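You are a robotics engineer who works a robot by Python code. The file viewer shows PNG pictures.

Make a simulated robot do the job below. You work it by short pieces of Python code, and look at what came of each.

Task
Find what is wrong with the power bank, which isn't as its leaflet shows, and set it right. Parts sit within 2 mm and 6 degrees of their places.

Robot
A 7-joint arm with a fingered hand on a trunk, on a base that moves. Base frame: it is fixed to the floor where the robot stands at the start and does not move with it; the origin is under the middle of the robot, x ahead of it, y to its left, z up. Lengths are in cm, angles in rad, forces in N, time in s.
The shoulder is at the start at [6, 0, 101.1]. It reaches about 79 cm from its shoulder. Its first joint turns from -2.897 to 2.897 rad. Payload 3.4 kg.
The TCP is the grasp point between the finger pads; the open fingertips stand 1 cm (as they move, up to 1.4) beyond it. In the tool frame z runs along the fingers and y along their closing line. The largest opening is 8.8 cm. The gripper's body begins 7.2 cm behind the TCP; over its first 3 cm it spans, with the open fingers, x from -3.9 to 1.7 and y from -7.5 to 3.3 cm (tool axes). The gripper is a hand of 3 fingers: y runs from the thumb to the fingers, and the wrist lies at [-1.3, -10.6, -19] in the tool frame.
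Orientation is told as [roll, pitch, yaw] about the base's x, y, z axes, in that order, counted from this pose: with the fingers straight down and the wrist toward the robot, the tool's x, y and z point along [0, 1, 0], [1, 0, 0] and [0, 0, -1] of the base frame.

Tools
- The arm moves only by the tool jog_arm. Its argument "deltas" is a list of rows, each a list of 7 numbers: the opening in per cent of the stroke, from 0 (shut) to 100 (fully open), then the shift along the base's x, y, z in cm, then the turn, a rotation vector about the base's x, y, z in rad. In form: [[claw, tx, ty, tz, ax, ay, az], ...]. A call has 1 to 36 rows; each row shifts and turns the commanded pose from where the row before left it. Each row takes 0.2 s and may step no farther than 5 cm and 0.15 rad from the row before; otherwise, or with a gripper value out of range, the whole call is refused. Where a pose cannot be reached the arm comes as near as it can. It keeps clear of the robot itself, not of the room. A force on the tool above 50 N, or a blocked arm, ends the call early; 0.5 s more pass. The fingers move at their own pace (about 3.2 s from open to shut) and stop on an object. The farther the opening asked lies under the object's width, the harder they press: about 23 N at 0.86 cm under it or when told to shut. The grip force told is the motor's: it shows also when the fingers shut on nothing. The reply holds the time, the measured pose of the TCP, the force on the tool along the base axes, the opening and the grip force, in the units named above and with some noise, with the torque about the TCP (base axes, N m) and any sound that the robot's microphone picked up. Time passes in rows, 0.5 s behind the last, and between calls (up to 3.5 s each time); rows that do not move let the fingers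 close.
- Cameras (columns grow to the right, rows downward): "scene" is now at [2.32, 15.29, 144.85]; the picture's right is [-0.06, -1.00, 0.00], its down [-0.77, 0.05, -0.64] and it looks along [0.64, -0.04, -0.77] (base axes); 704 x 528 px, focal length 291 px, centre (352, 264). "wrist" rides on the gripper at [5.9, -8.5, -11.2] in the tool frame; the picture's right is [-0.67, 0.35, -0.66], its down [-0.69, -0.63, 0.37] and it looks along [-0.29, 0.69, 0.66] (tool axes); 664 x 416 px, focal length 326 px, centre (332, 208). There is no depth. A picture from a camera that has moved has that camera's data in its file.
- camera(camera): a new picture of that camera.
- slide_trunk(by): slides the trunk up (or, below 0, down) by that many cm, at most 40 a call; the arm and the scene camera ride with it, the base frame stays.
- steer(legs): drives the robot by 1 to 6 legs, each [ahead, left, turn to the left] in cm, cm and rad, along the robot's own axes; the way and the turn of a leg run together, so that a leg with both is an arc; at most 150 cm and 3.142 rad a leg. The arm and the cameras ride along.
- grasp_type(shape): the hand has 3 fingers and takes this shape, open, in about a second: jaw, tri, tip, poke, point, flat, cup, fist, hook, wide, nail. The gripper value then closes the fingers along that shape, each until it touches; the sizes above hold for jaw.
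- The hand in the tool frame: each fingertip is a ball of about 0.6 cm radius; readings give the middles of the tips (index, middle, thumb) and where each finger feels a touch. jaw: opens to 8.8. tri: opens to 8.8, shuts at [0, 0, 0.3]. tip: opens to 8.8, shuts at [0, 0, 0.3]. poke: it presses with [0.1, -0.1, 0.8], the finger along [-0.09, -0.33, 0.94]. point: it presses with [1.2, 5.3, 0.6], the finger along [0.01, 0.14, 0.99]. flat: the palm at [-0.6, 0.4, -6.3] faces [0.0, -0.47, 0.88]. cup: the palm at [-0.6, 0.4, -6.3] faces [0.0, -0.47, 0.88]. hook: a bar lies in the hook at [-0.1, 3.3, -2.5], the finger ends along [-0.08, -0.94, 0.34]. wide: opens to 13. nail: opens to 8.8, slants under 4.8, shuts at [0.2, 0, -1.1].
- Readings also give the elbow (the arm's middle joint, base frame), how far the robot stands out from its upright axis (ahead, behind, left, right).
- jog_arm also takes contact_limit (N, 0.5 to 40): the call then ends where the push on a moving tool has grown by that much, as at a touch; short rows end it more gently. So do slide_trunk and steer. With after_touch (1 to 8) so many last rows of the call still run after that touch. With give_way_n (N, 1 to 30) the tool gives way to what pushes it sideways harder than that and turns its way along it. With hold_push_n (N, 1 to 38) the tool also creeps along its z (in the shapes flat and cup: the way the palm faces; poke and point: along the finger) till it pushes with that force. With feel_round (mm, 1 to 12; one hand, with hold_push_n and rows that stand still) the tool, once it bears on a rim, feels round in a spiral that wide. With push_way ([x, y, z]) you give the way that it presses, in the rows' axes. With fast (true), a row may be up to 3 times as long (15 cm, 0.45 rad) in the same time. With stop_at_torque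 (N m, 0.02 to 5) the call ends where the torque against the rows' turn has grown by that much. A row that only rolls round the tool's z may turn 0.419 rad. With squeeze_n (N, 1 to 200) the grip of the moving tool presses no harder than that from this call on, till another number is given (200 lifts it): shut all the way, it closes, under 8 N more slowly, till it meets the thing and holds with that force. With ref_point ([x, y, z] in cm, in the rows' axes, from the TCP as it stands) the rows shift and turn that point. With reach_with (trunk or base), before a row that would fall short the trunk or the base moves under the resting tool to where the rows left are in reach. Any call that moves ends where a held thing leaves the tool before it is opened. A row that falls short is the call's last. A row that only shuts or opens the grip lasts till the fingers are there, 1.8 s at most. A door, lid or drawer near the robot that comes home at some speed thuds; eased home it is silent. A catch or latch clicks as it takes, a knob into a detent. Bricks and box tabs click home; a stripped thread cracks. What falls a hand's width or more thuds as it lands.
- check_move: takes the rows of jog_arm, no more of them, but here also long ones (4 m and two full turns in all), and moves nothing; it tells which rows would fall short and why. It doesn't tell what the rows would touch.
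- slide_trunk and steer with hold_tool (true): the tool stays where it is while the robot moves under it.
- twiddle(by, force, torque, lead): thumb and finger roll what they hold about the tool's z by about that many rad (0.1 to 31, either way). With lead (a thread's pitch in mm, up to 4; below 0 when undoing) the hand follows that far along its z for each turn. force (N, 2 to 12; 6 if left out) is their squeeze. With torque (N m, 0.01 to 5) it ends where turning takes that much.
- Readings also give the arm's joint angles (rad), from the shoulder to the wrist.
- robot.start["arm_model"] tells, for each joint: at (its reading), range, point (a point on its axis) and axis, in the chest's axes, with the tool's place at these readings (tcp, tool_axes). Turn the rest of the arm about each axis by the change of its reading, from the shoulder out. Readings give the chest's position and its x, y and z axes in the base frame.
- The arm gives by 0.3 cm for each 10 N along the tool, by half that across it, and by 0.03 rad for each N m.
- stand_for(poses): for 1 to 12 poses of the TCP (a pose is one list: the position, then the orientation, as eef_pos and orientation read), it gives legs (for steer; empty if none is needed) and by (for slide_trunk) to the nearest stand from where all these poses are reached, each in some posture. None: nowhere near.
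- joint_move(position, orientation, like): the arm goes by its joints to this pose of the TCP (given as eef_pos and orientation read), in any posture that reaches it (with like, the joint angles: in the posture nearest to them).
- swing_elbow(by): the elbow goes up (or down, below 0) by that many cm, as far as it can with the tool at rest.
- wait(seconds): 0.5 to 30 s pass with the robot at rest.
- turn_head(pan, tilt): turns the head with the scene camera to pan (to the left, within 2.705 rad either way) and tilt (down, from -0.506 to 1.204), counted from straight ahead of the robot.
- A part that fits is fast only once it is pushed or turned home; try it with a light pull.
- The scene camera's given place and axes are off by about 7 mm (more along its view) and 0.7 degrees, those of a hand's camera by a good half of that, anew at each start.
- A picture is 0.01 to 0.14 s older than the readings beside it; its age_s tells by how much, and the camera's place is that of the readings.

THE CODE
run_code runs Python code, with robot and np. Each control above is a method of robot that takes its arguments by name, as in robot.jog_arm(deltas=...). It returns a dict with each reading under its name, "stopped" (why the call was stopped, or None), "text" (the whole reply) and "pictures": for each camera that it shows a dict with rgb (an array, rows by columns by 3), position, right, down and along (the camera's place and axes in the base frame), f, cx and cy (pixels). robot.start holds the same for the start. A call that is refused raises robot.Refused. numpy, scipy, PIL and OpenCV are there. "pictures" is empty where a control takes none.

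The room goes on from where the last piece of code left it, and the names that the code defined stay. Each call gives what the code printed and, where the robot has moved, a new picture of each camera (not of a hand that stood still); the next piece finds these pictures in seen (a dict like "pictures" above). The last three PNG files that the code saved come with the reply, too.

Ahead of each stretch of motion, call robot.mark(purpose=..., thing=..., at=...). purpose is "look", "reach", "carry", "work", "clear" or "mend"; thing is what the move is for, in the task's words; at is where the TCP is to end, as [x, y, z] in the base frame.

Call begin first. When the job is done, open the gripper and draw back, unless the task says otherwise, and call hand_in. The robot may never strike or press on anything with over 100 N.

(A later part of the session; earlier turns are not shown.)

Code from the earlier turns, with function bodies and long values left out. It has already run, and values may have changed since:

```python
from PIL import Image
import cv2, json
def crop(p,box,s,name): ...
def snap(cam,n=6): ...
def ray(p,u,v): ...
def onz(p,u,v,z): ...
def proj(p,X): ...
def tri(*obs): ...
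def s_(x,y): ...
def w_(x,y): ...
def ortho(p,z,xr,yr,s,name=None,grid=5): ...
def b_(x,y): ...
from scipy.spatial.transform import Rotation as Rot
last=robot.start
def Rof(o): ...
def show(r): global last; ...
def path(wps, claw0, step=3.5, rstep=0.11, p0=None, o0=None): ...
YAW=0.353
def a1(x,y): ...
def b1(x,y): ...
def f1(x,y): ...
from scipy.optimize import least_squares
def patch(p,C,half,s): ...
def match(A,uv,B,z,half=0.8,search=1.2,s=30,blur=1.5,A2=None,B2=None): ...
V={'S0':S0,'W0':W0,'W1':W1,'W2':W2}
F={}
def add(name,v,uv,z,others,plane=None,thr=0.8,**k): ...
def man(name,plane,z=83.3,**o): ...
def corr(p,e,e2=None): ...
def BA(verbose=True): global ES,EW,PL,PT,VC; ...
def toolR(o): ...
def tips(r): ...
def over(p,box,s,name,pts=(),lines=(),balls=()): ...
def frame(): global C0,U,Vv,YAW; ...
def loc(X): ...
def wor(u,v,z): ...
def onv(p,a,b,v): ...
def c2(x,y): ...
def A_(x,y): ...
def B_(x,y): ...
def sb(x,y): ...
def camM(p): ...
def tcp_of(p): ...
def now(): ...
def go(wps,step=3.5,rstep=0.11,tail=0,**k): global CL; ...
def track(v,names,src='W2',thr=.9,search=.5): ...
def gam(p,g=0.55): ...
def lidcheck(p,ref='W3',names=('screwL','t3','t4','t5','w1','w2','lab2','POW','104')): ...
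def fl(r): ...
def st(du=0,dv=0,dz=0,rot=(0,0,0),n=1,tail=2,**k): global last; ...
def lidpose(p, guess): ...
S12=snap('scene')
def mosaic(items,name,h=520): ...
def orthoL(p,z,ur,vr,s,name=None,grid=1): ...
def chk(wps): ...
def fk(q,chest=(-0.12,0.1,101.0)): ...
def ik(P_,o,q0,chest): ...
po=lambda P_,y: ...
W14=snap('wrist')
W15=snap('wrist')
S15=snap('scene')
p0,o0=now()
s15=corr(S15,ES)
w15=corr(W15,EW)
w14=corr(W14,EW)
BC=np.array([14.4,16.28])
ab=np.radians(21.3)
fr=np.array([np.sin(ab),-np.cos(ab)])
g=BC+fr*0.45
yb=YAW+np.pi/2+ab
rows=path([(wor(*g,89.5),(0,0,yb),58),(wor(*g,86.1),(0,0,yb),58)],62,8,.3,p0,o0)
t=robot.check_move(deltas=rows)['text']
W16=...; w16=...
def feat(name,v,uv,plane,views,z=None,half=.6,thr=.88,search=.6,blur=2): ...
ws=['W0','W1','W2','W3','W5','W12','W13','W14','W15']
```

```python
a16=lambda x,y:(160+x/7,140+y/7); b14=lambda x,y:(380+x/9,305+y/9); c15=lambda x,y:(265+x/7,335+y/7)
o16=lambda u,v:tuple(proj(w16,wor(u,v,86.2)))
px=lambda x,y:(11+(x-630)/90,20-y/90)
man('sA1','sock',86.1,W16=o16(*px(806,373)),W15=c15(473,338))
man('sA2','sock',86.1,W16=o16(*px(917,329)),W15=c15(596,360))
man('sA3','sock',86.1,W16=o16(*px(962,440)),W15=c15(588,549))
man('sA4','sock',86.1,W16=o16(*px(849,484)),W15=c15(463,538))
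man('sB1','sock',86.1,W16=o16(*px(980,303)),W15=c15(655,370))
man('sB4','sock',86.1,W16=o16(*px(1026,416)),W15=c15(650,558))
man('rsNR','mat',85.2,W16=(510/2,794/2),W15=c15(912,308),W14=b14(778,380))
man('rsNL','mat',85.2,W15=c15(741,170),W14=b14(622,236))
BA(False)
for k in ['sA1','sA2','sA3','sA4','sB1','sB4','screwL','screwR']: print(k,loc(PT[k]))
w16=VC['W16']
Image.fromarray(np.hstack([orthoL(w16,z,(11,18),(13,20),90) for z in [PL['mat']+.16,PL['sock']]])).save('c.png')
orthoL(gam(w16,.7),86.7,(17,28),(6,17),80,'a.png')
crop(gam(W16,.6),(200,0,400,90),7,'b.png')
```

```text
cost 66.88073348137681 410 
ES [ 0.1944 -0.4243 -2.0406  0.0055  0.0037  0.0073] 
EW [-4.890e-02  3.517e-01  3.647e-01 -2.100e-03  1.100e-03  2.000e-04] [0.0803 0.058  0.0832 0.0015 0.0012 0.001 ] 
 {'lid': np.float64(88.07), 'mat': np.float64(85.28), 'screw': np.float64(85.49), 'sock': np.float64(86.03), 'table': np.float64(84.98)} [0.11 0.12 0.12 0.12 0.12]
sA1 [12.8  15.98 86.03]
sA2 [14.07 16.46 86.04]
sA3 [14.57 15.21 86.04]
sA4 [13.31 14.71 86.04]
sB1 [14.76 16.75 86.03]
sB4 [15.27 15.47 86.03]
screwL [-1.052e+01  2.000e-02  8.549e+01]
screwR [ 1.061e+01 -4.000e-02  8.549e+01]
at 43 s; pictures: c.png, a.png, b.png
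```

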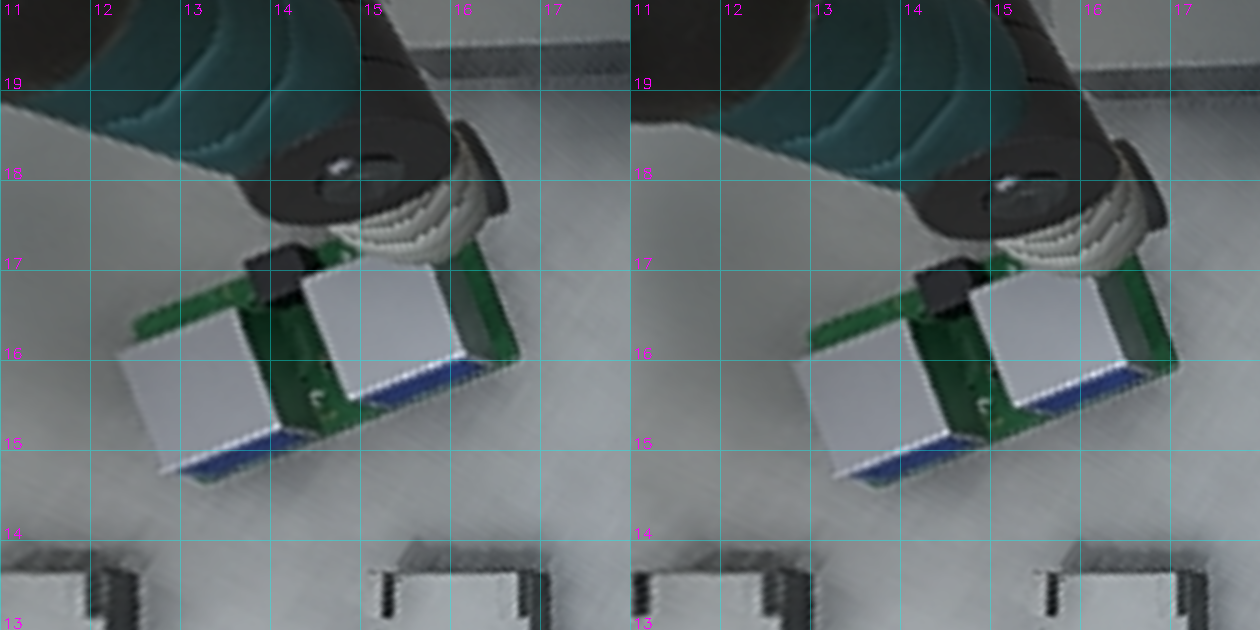

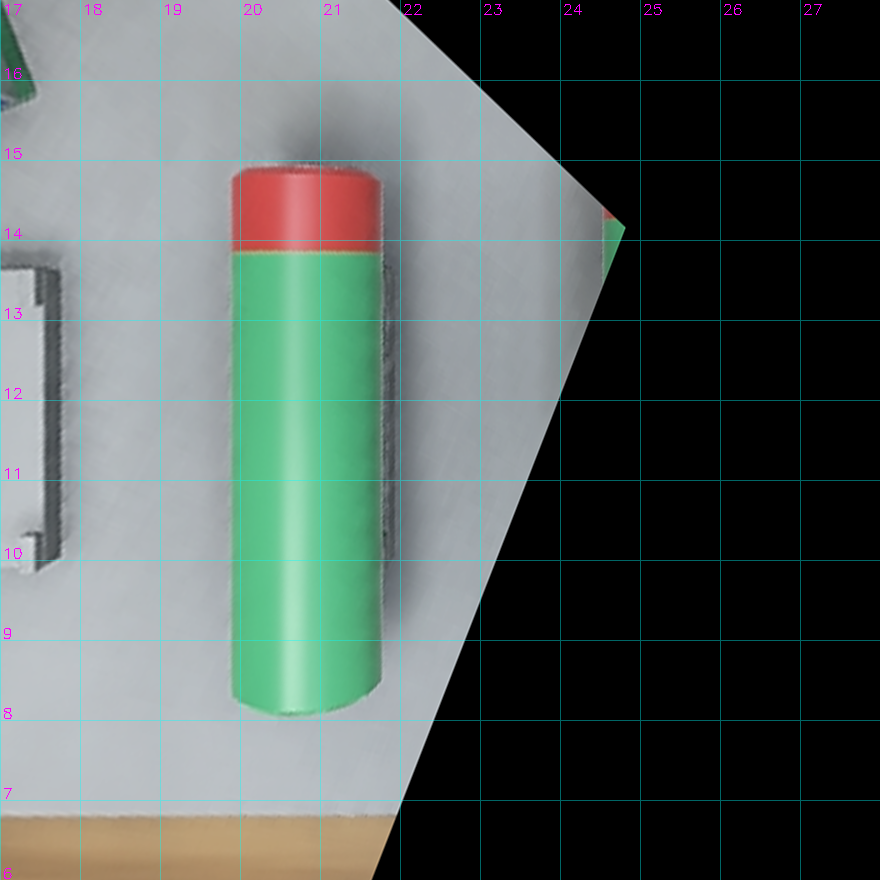

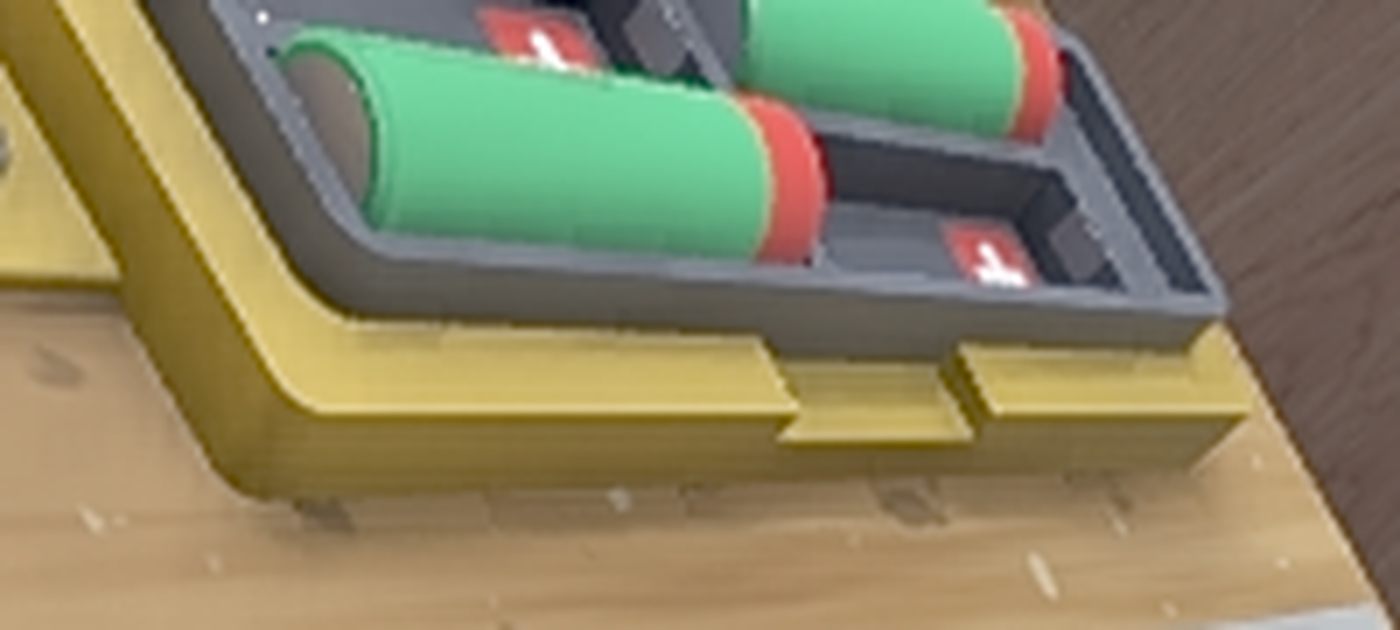

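```python
SC=np.mean([loc(PT[k]) for k in ['sA2','sA3','sB1','sB4']],0)[:2]; g=SC+0.17*fr; print(g)
robot.mark(purpose='reach',thing='circuit board',at=wor(*g,86.15).tolist())
go([(wor(*g,86.7),(0,0,yb),55,.8),(wor(*g,86.0),(0,0,yb),55,.14)],contact_limit=2.0,tail=2)
W17=snap('wrist'); print(loc(tcp_of(W17)[0]),tcp_of(W17)[1],loc(last['eef_pos']))
over(gam(corr(W17,EW),.7),(240,170,420,370),5,'a.png',balls=tips(last))
```

```text
[14.72925271 15.81411249]
{'stopped': "stopped in row 10: the force on the tool changed by as much as was asked; the commanded pose now lies on the row's line, as far along as the tool got", 'clock': 46.1, 'eef_pos': [63.8, 9.88, 86.26], 'orientation': [-0.006, 0.0, 2.288], 'ft_force': [-0.3, 0.6, -0.2], 'ft_torque': [0.0, -0.01, 0.01], 'opening': 4.93, 'finger_force': 0.0, 'fingertips': [[0.51, 2.97, 0.42], [-0.9, 3.02, 0.29], [-0.05, -3.14, 0.29]]}
[14.71 15.86 86.42] [-1.67858423e-03  1.08427424e-03  2.28923290e+00] [14.77 15.79 86.26]
at 46 s; pictures: scene, wrist, a.png
```

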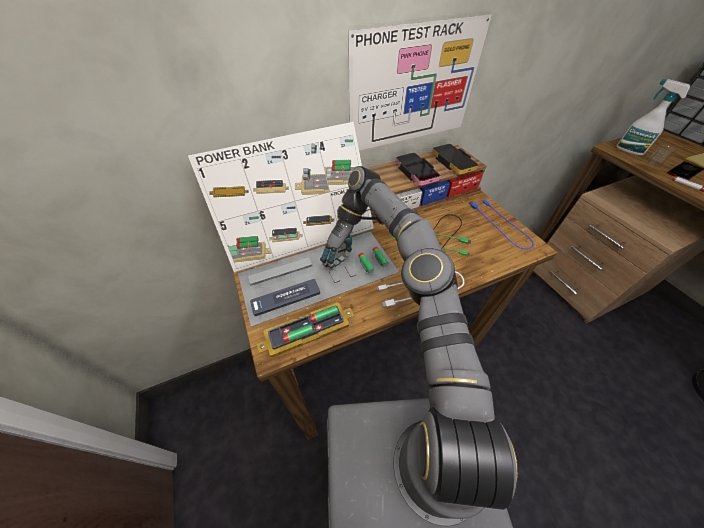

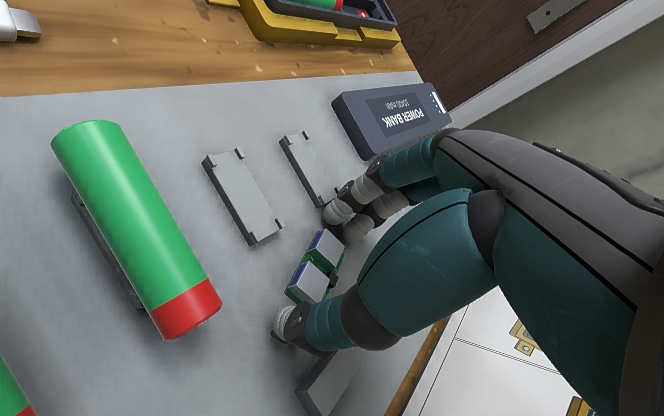

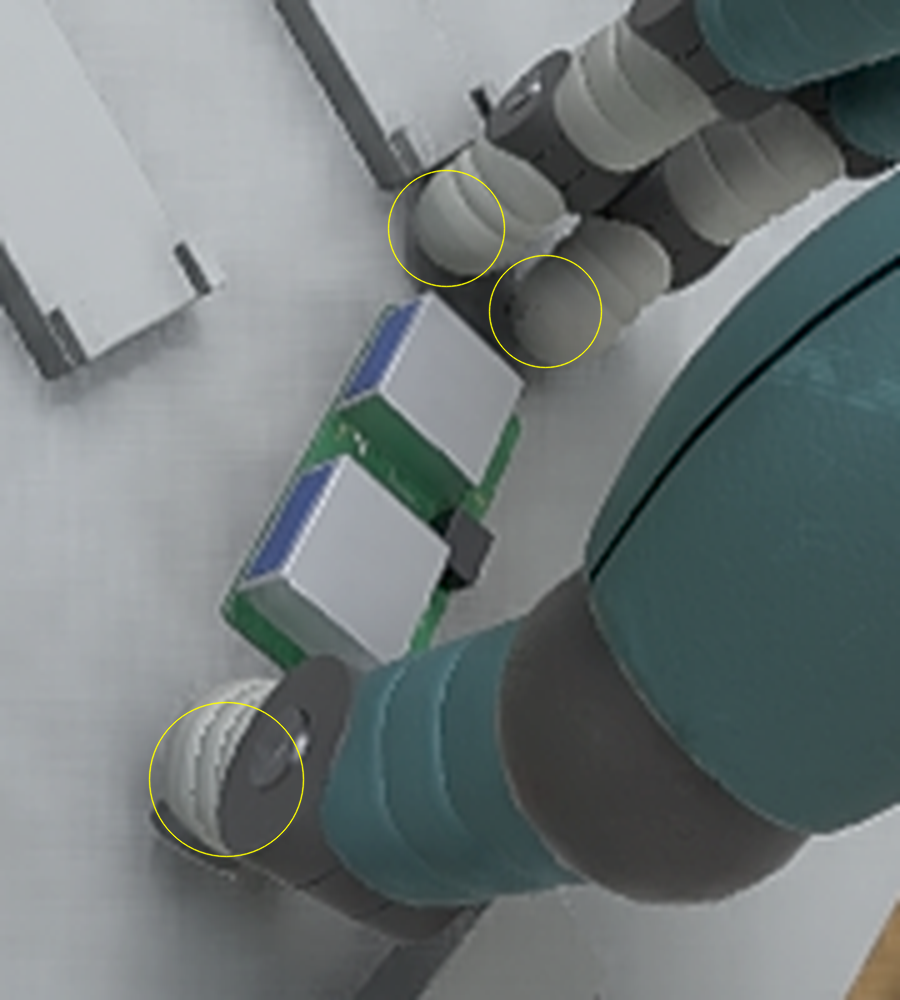

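```python
zc=now()[0][2]; print(zc)
CL=47; robot.jog_arm(deltas=[[CL,0,0,0,0,0,0],[CL,0,0,float(np.clip(86.22-(zc+86.26)/2,-.2,0)),0,0,0]],squeeze_n=5)
CL=22; st(tail=3,squeeze_n=5)
W18=snap('wrist'); print(loc(tcp_of(W18)[0]),tcp_of(W18)[1])
over(gam(corr(W18,EW),.7),(240,170,420,370),5,'a.png',balls=tips(last))
```

```text
86.42078659233948
None [14.66 15.75 86.26] [-0.006, -0.002, 2.288] F,T [-0.4  0.4  4.4] [-0.08  0.14 -0.01] op 3.52 5.3 tips [[0.51, 2.38, 0.44], [-0.87, 2.33, 0.27], [-0.02, -2.38, 0.28]] touch [[0.75, 2.28, 0.85], [-0.9, 1.99, 0.37], [0.0, -1.89, 0.2]] []
[14.69 15.94 86.39] [-2.50228378e-03  7.87722820e-04  2.28808797e+00]
at 48 s; pictures: scene, wrist, a.png
```

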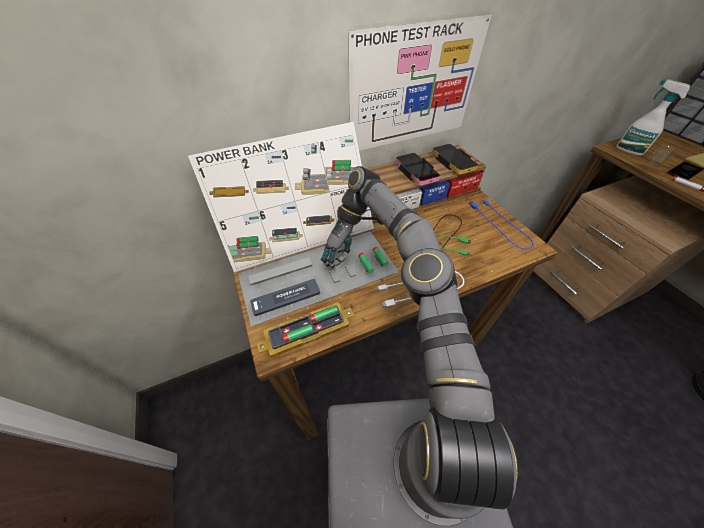

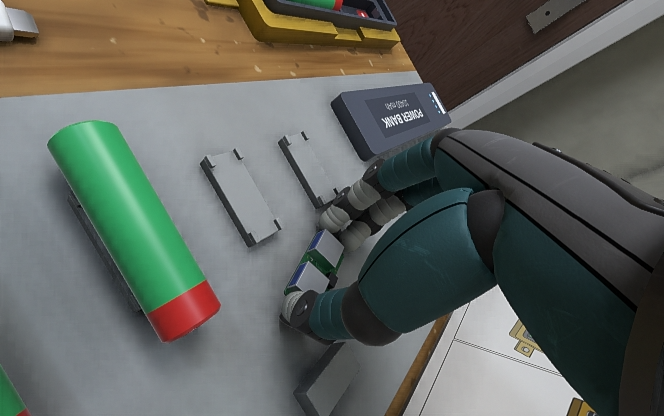

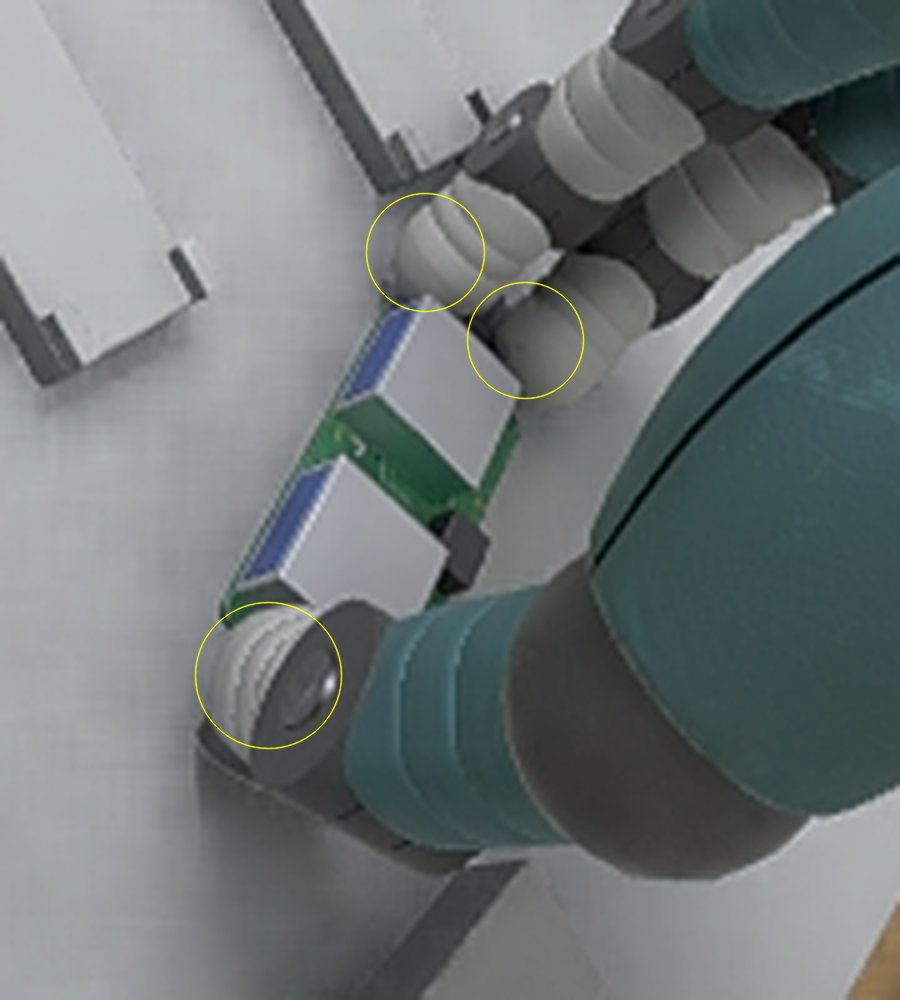

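```python
robot.mark(purpose='carry',thing='circuit board',at=wor(-7.5,0,87.9).tolist())
st(dz=2.4,n=4,tail=0)
W19=snap('wrist'); print(loc(tcp_of(W19)[0]),tcp_of(W19)[1])
over(gam(corr(W19,EW),.7),(240,170,420,370),5,'a.png',balls=tips(last))
```

```text
None [14.62 15.76 88.51] [-0.006, 0.001, 2.289] F,T [-1.  -0.2 -0.7] [ 0.01 -0.03  0.02] op 3.46 4.8 tips [[0.51, 2.38, 0.44], [-0.87, 2.33, 0.27], [-0.02, -2.38, 0.28]] touch [[0.44, 2.03, 0.44], [-0.9, 1.96, 0.34], [-0.05, -1.88, 0.24]] []
[14.67 15.94 88.56] [-2.02422858e-03  1.50502585e-03  2.28941161e+00]
at 50 s; pictures: scene, wrist, a.png
```

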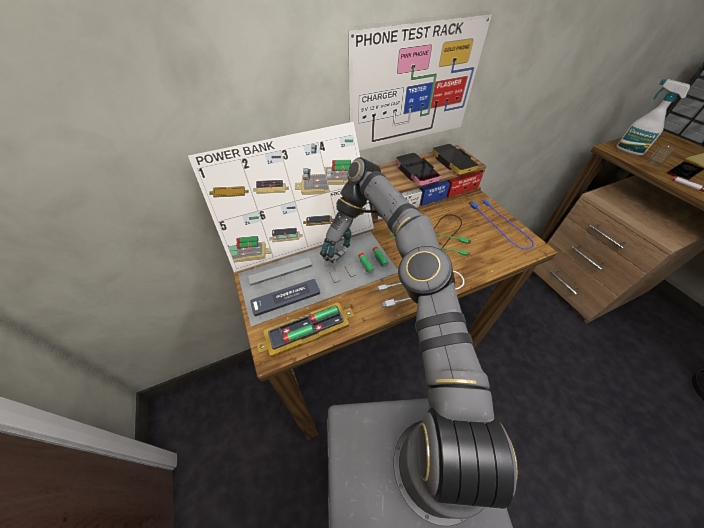

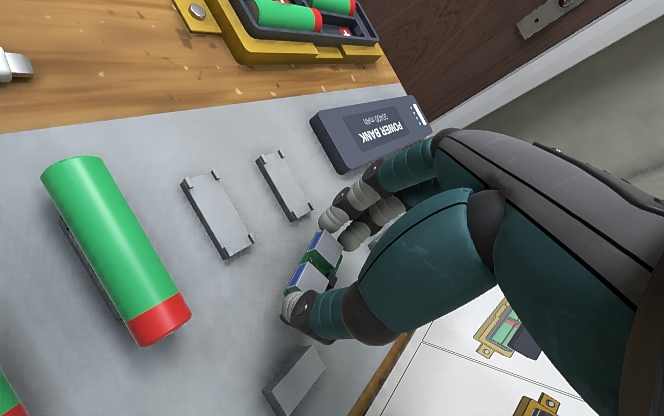

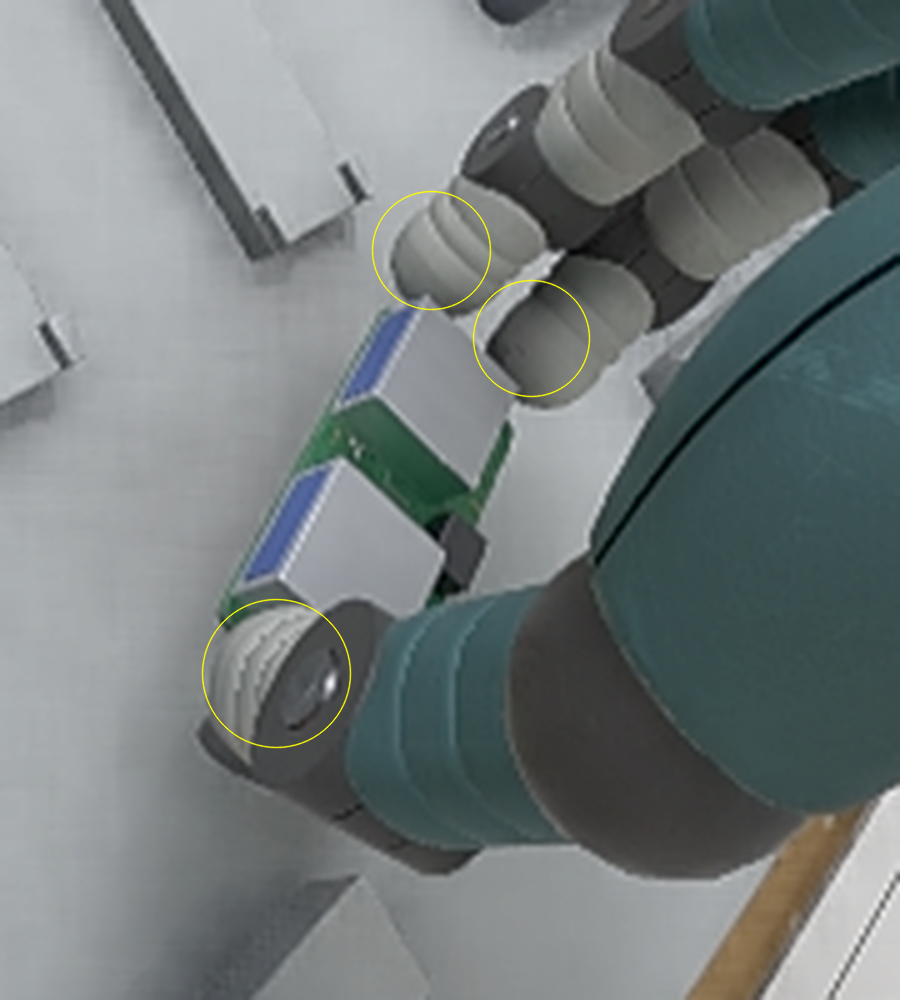

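```python
go([(wor(9,12,91),(0,0,yb-0.5),CL),(wor(-5.5,1.5,91),(0,0,YAW+.15),CL),(wor(-7.6,0,89.4),(0,0,YAW),CL,1.2)],rstep=.11,tail=2); print(last['joint angles'],last['elbow'])
W20=snap('wrist',10); w20=corr(W20,EW); print(loc(tcp_of(W20)[0]),tcp_of(W20)[1])
crop(gam(W20,.7),(180,170,480,416),4,'a.png')
orthoL(gam(w20,.6),87.0,(-12,6),(-4,4),75,'b.png')
```

```text
{'stopped': None, 'clock': 54.4, 'eef_pos': [41.03, 25.44, 89.4], 'orientation': [-0.001, 0.0, 0.348], 'ft_force': [-1.0, -0.2, -0.5], 'ft_torque': [0.01, 0.0, -0.04], 'opening': 3.46, 'finger_force': 5.1, 'fingertips': [[0.51, 2.38, 0.44], [-0.87, 2.33, 0.27], [0.08, -2.31, 0.12]]}
   mean force: [-0.25, 0.04, -0.33]
   touch: [[0.35, 1.93, 0.43], [-0.87, 1.9, 0.3], [0.06, -2.02, 0.33]]
[0.199, 0.18, 1.264, 2.257, -1.168, 0.604, 1.592] [22.16, -2.99, 126.26]
[-7.69 -0.24 89.38] [-1.28491660e-03  1.72361986e-05  3.50053627e-01]
at 54 s; pictures: scene, wrist, a.png, b.png
```

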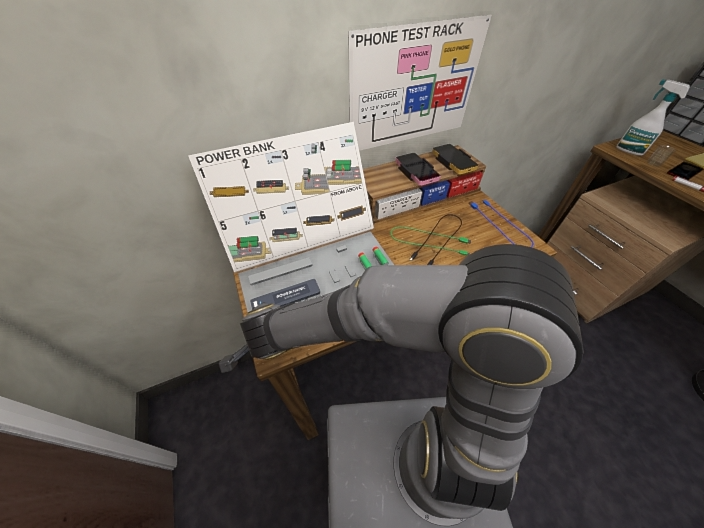

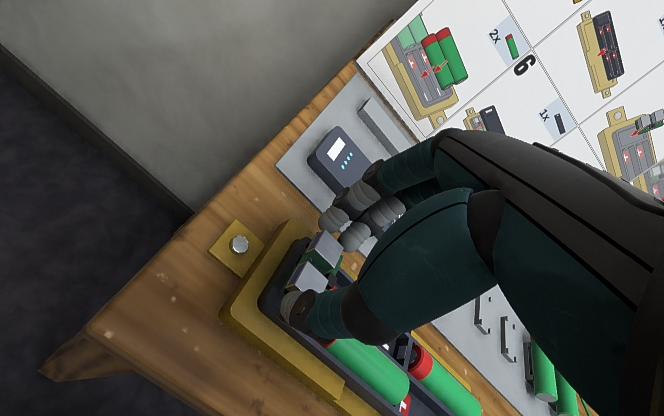

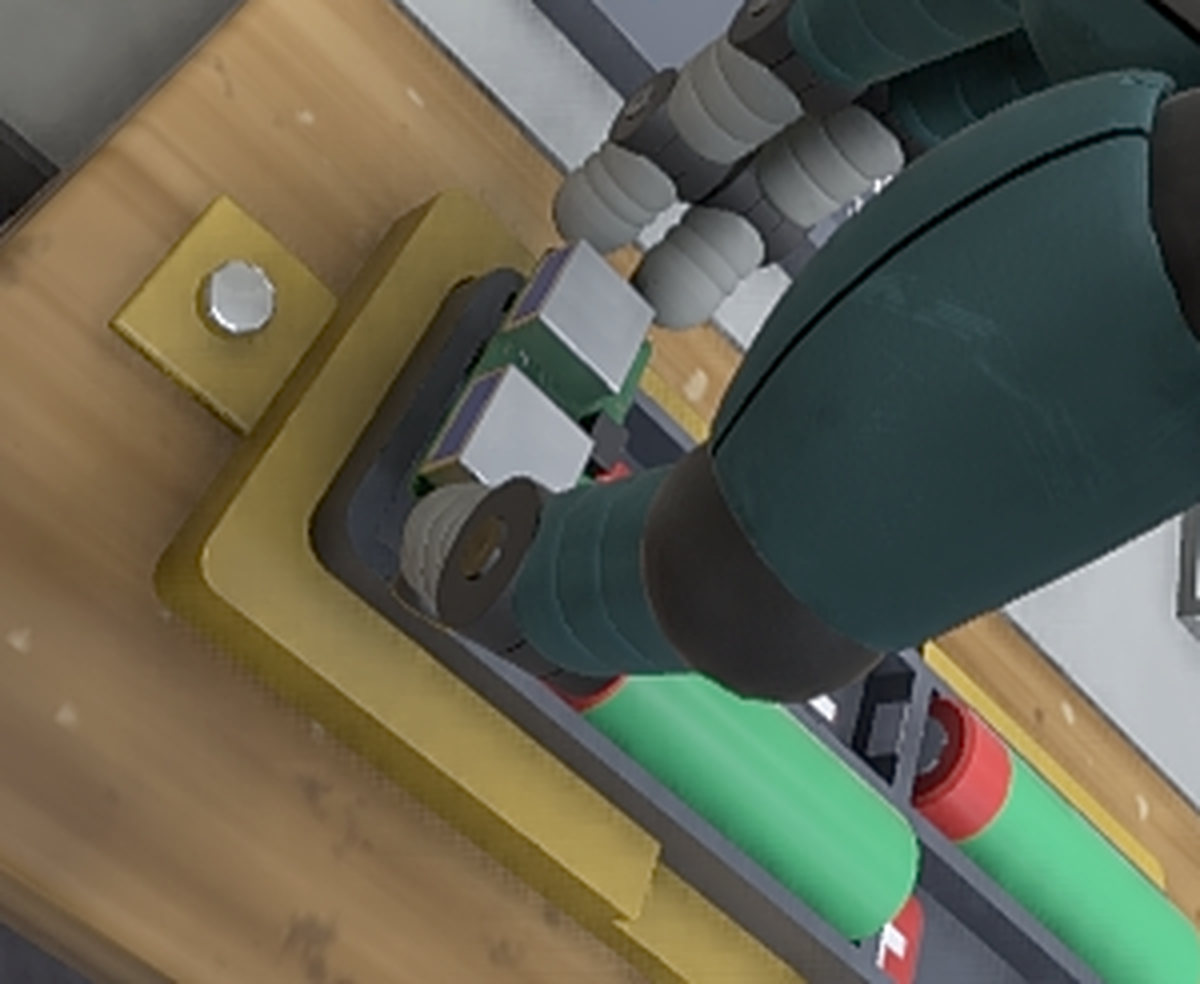

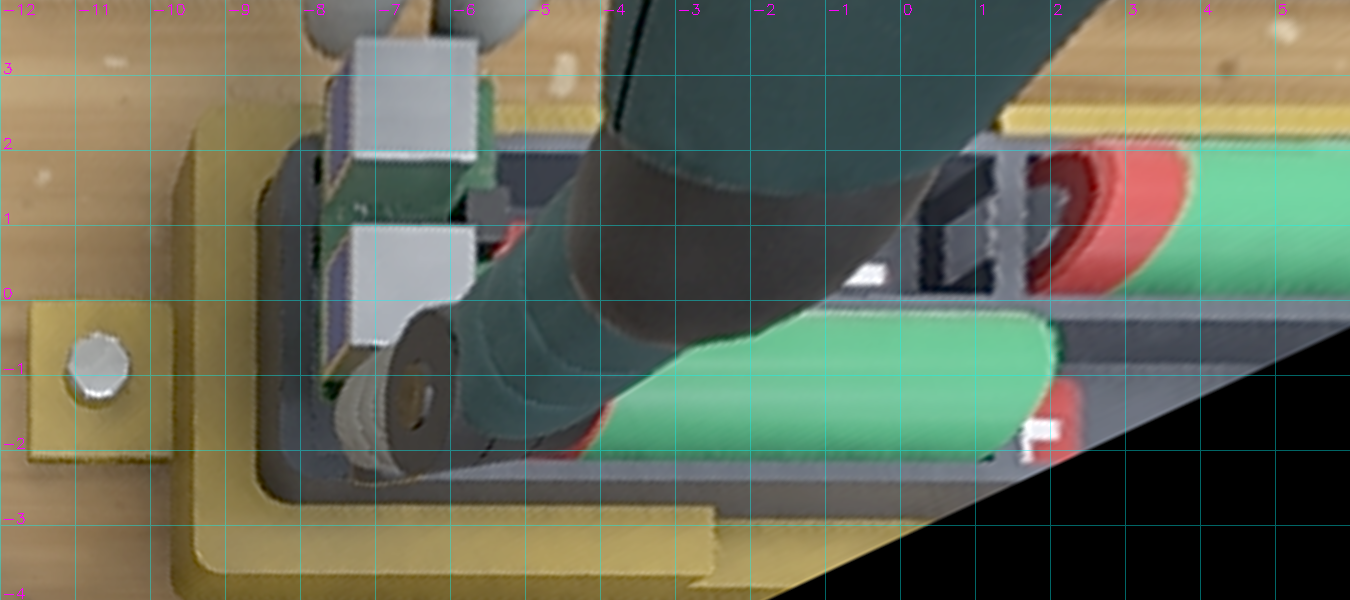

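```python
def reg(p,verbose=True):
    q=corr(p,EW); X=[];uv=[];nm=[]
    for k in PT:
        if F[k]['plane'] not in ('table','mat','screw','rim','jig'): continue
        d=PT[k]-q['position']; q0=proj(q,PT[k])
        if d@q['along']<3 or np.linalg.norm(d)>35 or not(10<q0[0]<654 and 10<q0[1]<406): continue
        src=[v for v in F[k]['obs'] if v[0]=='W']
        if not src: continue
        s=min(src,key=lambda v:np.linalg.norm(VC[v]['position']-q['position']))
        m,sc=match(VC[s],F[k]['obs'][s],q,PT[k][2],half=.6,search=.45,blur=2)
        if sc>.88: X.append(PT[k]);uv.append(m);nm.append(k)
    if not X: print('no marks'); return q
    X=np.array(X);uv=np.array(uv)
    f=lambda x:np.r_[((proj(corr(q,x),X)-uv)/.4).ravel(),x/[.08,.08,.08,.002,.002,.002]]
    s=least_squares(f,np.zeros(6),loss='soft_l1',f_scale=2,x_scale=[.1]*3+[.002]*3); q2=corr(q,s.x)
    if verbose: print('reg',nm,'res',np.linalg.norm(proj(q2,X)-uv,axis=1).round(1),'shift',s.x.round(3))
    return q2
w20=reg(W20)
def enh(im,lo=20,hi=130): return np.clip((im.astype(float)-lo)/(hi-lo)*255,0,255).astype(np.uint8)
def E(p,lo=10,hi=130): q=dict(p); q['rgb']=enh(p['rgb'],lo,hi); return q
ZR=PL['lid']-1.1
Image.fromarray(np.hstack([orthoL(E(w20,10,90),ZR,(-9.5,-4.5),(-3,3),110,grid=.5),orthoL(E(VC['W14']),ZR,(-9.5,-4.5),(-3,3),110,grid=.5),orthoL(E(VC['W13']),ZR,(-9.5,-4.5),(-3,3),110,grid=.5)])).save('a.png')
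crop(gam(W20,.7),(275,220,355,310),12,'b.png')
```

```text
reg ['matNL', 'v0'] res [0.1 0.2] shift [-0.038 -0.062 -0.004  0.001 -0.     0.   ]
at 54 s; pictures: a.png, b.png
```

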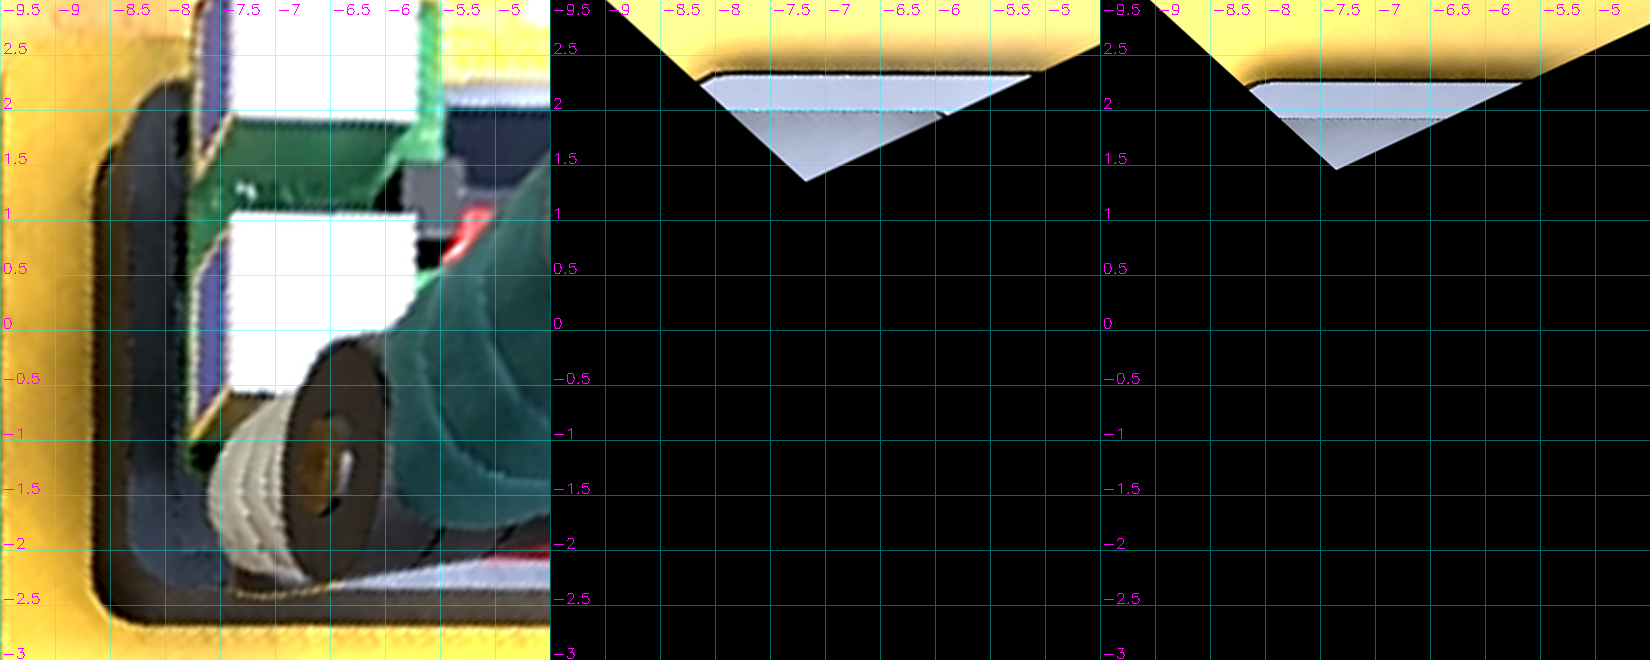

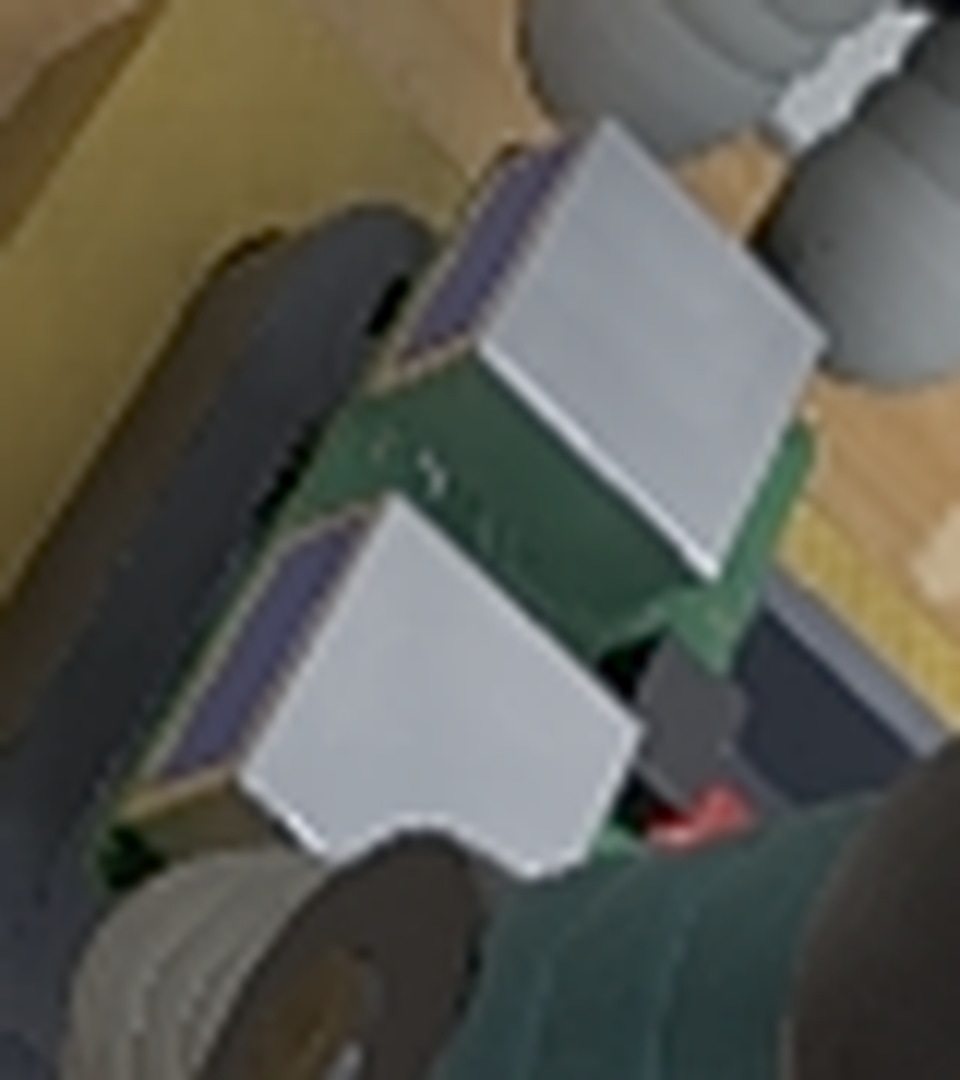

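```python
# board model from the views on the mat
ax=np.array([-np.cos(ab),-np.sin(ab)]); bx=-fr
def bl(X): d=loc(X)[:2]-SC; return np.array([d@bx,d@ax]).round(2)
zp=PL['sock']-0.65
for q in [(410,257),(722,313),(392,532)]: print('pcb W15',bl(onz(VC['W15'],*c15(*q),zp)))
for q in [(12.48,16.42),(16.76,16.0)]: print('pcb W16',bl(onz(VC['W16'],*proj(VC['W16'],wor(*q,PL['mat']+.16)),zp)))
for k in ['sA1','sA2','sA3','sA4','sB1','sB4']: print(k,bl(PT[k]))
bb=lambda x,y:(275+x/12,220+y/12)
BM=np.array([[.68,1.73,0],[.68,.375,0],[-.68,.375,0],[-.68,1.73,0],[.68,-.375,0],[-.68,-.375,0],[-.68,-1.73,0]])
BUV=np.array([bb(827,340),bb(714,582),bb(477,346),bb(606,117),bb(643,724),bb(392,492),bb(238,772)])
Bm=np.stack([U,Vv,[0,0,1]],1)
def boardpose(q,p,uv):
    t=loc(tcp_of(p)[0])
    f=lambda x:np.r_[((proj(q,wor(*x[:3])+Rot.from_rotvec(x[3:]).apply(BM)@Bm.T)-uv)/.3).ravel(),(x[2]-(t[2]-.4))/.06,x[3:5]/.03]
    s=least_squares(f,np.r_[t,0,0,0]); print('sockets centre',s.x.round(3),'rms',s.fun[:14].std().round(2),'tcp',t); return s.x
BP=boardpose(w20,W20,BUV)
Image.fromarray(np.hstack([orthoL(E(VC['W12'],20,170),ZR,(-9,-4.5),(0,3.5),150,grid=.5),orthoL(E(w20,5,60),ZR,(-9,-4.5),(0,3.5),150,grid=.5)])).save('a.png')
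print(loc(onz(w20,180+240/4,170+297/4,PL['screw'])),loc(PT['screwL']))
```

```text
pcb W15 [1.28 1.94]
pcb W15 [ 1.32 -1.87]
pcb W15 [-0.69  1.9 ]
pcb W16 [1.24 1.92]
pcb W16 [-0.71 -1.94]
sA1 [0.69 1.74]
sA2 [0.67 0.38]
sA3 [-0.67  0.37]
sA4 [-0.68  1.72]
sB1 [ 0.69 -0.37]
sB4 [-0.69 -0.38]
sockets centre [-7.6170e+00 -7.8000e-02  8.9016e+01 -1.1000e-02 -1.5000e-02 -2.6000e-02] rms 0.57 tcp [-7.69 -0.24 89.38]
[-1.049e+01  4.000e-02  8.549e+01] [-1.052e+01  2.000e-02  8.549e+01]
at 54 s; pictures: a.png
```

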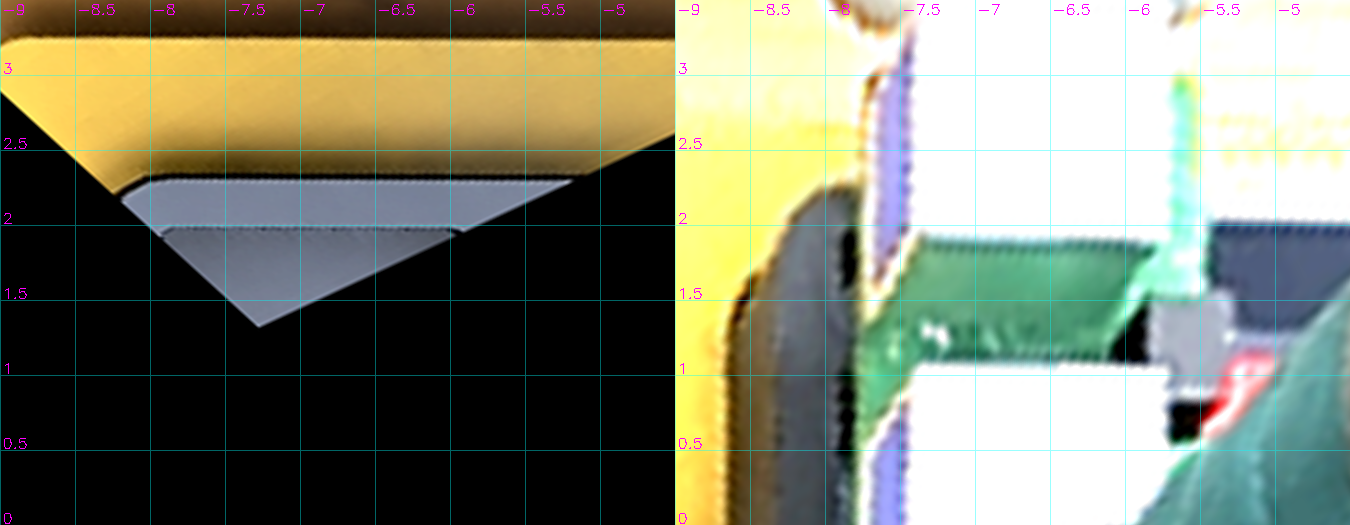

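```python
V['W20']=W20; VC['W20']=w20
def localmarks(v,lst):
    for i,(uv,z) in enumerate(lst):
        k='%s_%d'%(v,i); F[k]={'obs':{v:np.array(uv,float)},'plane':'jig','z':z}; PT[k]=onz(VC[v],*uv,z)
a20=lambda x,y:(180+x/4,170+y/4)
localmarks('W20',[(a20(240,297),PL['screw']),(a20(110,322),PL['screw']-.15),(a20(223,196),PL['screw']-.15),(a20(66,713),PL['table']),(a20(307,937),PL['table']),(a20(306,116),PL['table']),(a20(660,845),86.2),(a20(310,530),86.2),(a20(1140,808),PL['table'])])
st(du=.41,dv=.05,dz=-1.0,rot=(0,0,.024),n=4,contact_limit=3)
def trackhand(Wa,uv,Wb,h=7,s=8):
    A=cv2.resize(Wa['rgb'],None,fx=4,fy=4,interpolation=cv2.INTER_CUBIC);B=cv2.resize(Wb['rgb'],None,fx=4,fy=4,interpolation=cv2.INTER_CUBIC)
    x,y=(np.array(uv)*4).astype(int); h*=4;s*=4
    m=cv2.matchTemplate(B[y-h-s:y+h+s,x-h-s:x+h+s],A[y-h:y+h,x-h:x+h],cv2.TM_CCOEFF_NORMED); i,j=np.unravel_index(m.argmax(),m.shape)
    return np.array([j-s,i-s])/4,m.max()
W21=snap('wrist',10); w21=reg(W21); d,sc=trackhand(W20,bb(530,520),W21,h=12); print(d,sc)
BP=boardpose(w21,W21,BUV+d)
def rect(u0,u1,v0,v1,z): return [wor(u0,v0,z),wor(u1,v0,z),wor(u1,v1,z),wor(u0,v1,z),wor(u0,v0,z)]
over(gam(w21,.55),(250,200,380,340),8,'a.png',lines=[rect(-7.93,-5.85,-2.03,1.95,ZR)])
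```

```text
None [-7.27 -0.12 88.54] [-0.004, -0.001, 0.374] F,T [-0.1  0.1 -0.4] [ 0.02 -0.02 -0.01] op 3.45 5.1 tips [[0.51, 2.38, 0.44], [-0.87, 2.33, 0.27], [0.04, -2.42, 0.21]] touch [[0.35, 1.86, 0.33], [-0.89, 1.85, 0.26], [-0.12, -1.94, 0.37]] []
reg ['matNL', 'matFL', 'v0', 'W20_0', 'W20_1', 'W20_2', 'W20_3', 'W20_4', 'W20_5', 'W20_6', 'W20_7', 'W20_8'] res [0.2 0.6 0.6 0.3 0.3 0.5 0.4 1.9 0.2 0.7 0.2 0.4] shift [-0.097 -0.007 -0.026 -0.001  0.001  0.001]
[0.25 0.25] 0.99100673
sockets centre [-7.1940e+00 -1.1000e-02  8.8136e+01 -1.2000e-02 -1.9000e-02 -7.0000e-03] rms 0.55 tcp [-7.290e+00 -7.000e-02  8.851e+01]
at 56 s; pictures: scene, wrist, a.png
```

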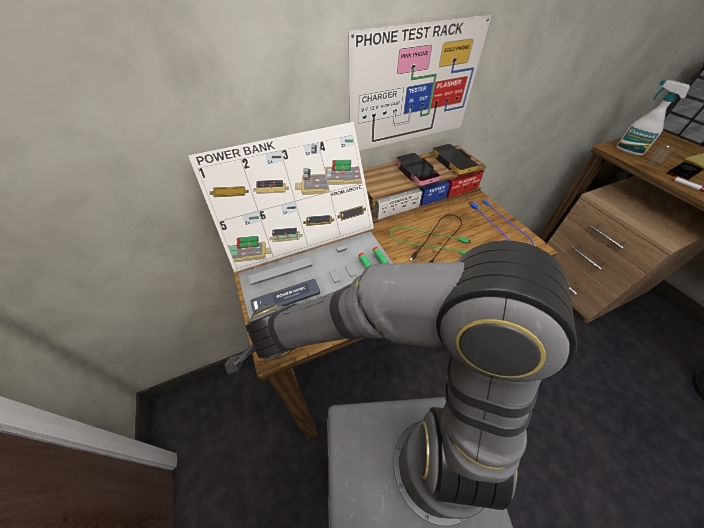

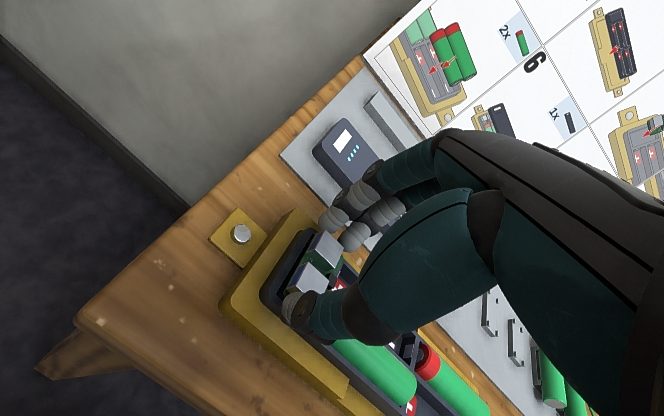

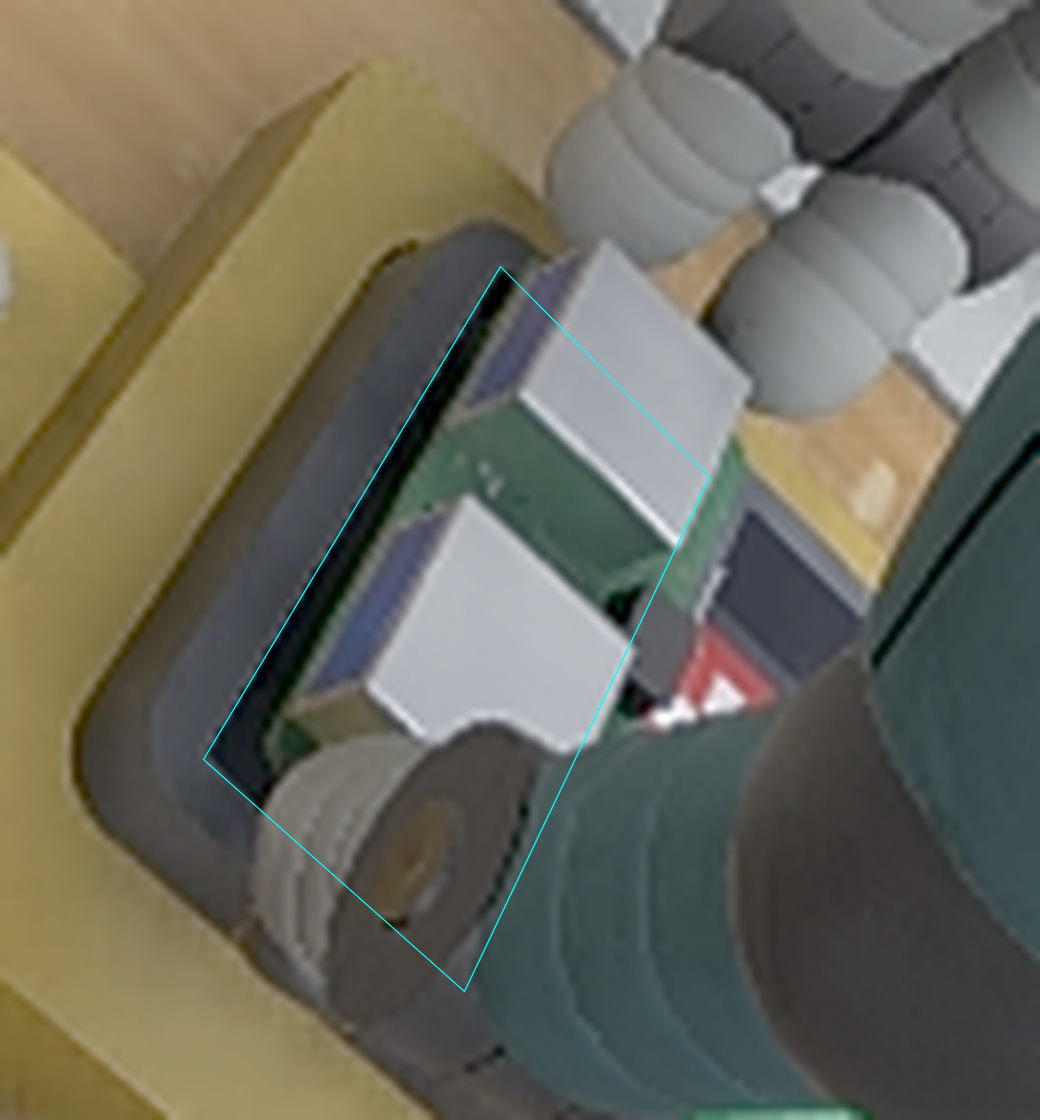

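```python
st(dz=-0.6,n=5,contact_limit=3.5)
W22=snap('wrist',10); w22=reg(W22); d,sc=trackhand(W20,bb(530,520),W22,h=12); print(d,sc)
BP=boardpose(w22,W22,BUV+d)
over(gam(w22,.55),(250,200,380,340),8,'a.png',lines=[rect(-7.93,-5.85,-2.03,1.95,ZR)])
```

```text
None [-7.29 -0.17 87.89] [-0.004, -0.002, 0.374] F,T [0.1 0.2 1.9] [ 0.05 -0.02  0.03] op 3.45 5.1 tips [[0.51, 2.38, 0.44], [-0.91, 2.32, 0.3], [0.04, -2.42, 0.21]] touch [[0.4, 1.88, 0.4], [-0.76, 2.08, 0.62], [-0.05, -2.0, 0.34]] []
reg ['matNL', 'matFL', 'v0', 'W20_0', 'W20_1', 'W20_2', 'W20_3', 'W20_4', 'W20_5', 'W20_6', 'W20_7', 'W20_8'] res [0.1 0.7 0.9 0.2 0.5 0.6 0.7 0.2 0.1 0.6 0.9 0.6] shift [-0.14  -0.002 -0.107 -0.002  0.002  0.001]
[0.75 0.75] 0.9904472
sockets centre [-7.1890e+00  9.0000e-03  8.7595e+01 -1.0000e-02 -2.1000e-02 -7.0000e-03] rms 0.57 tcp [-7.300e+00  2.000e-02  8.796e+01]
at 57 s; pictures: scene, wrist, a.png
```

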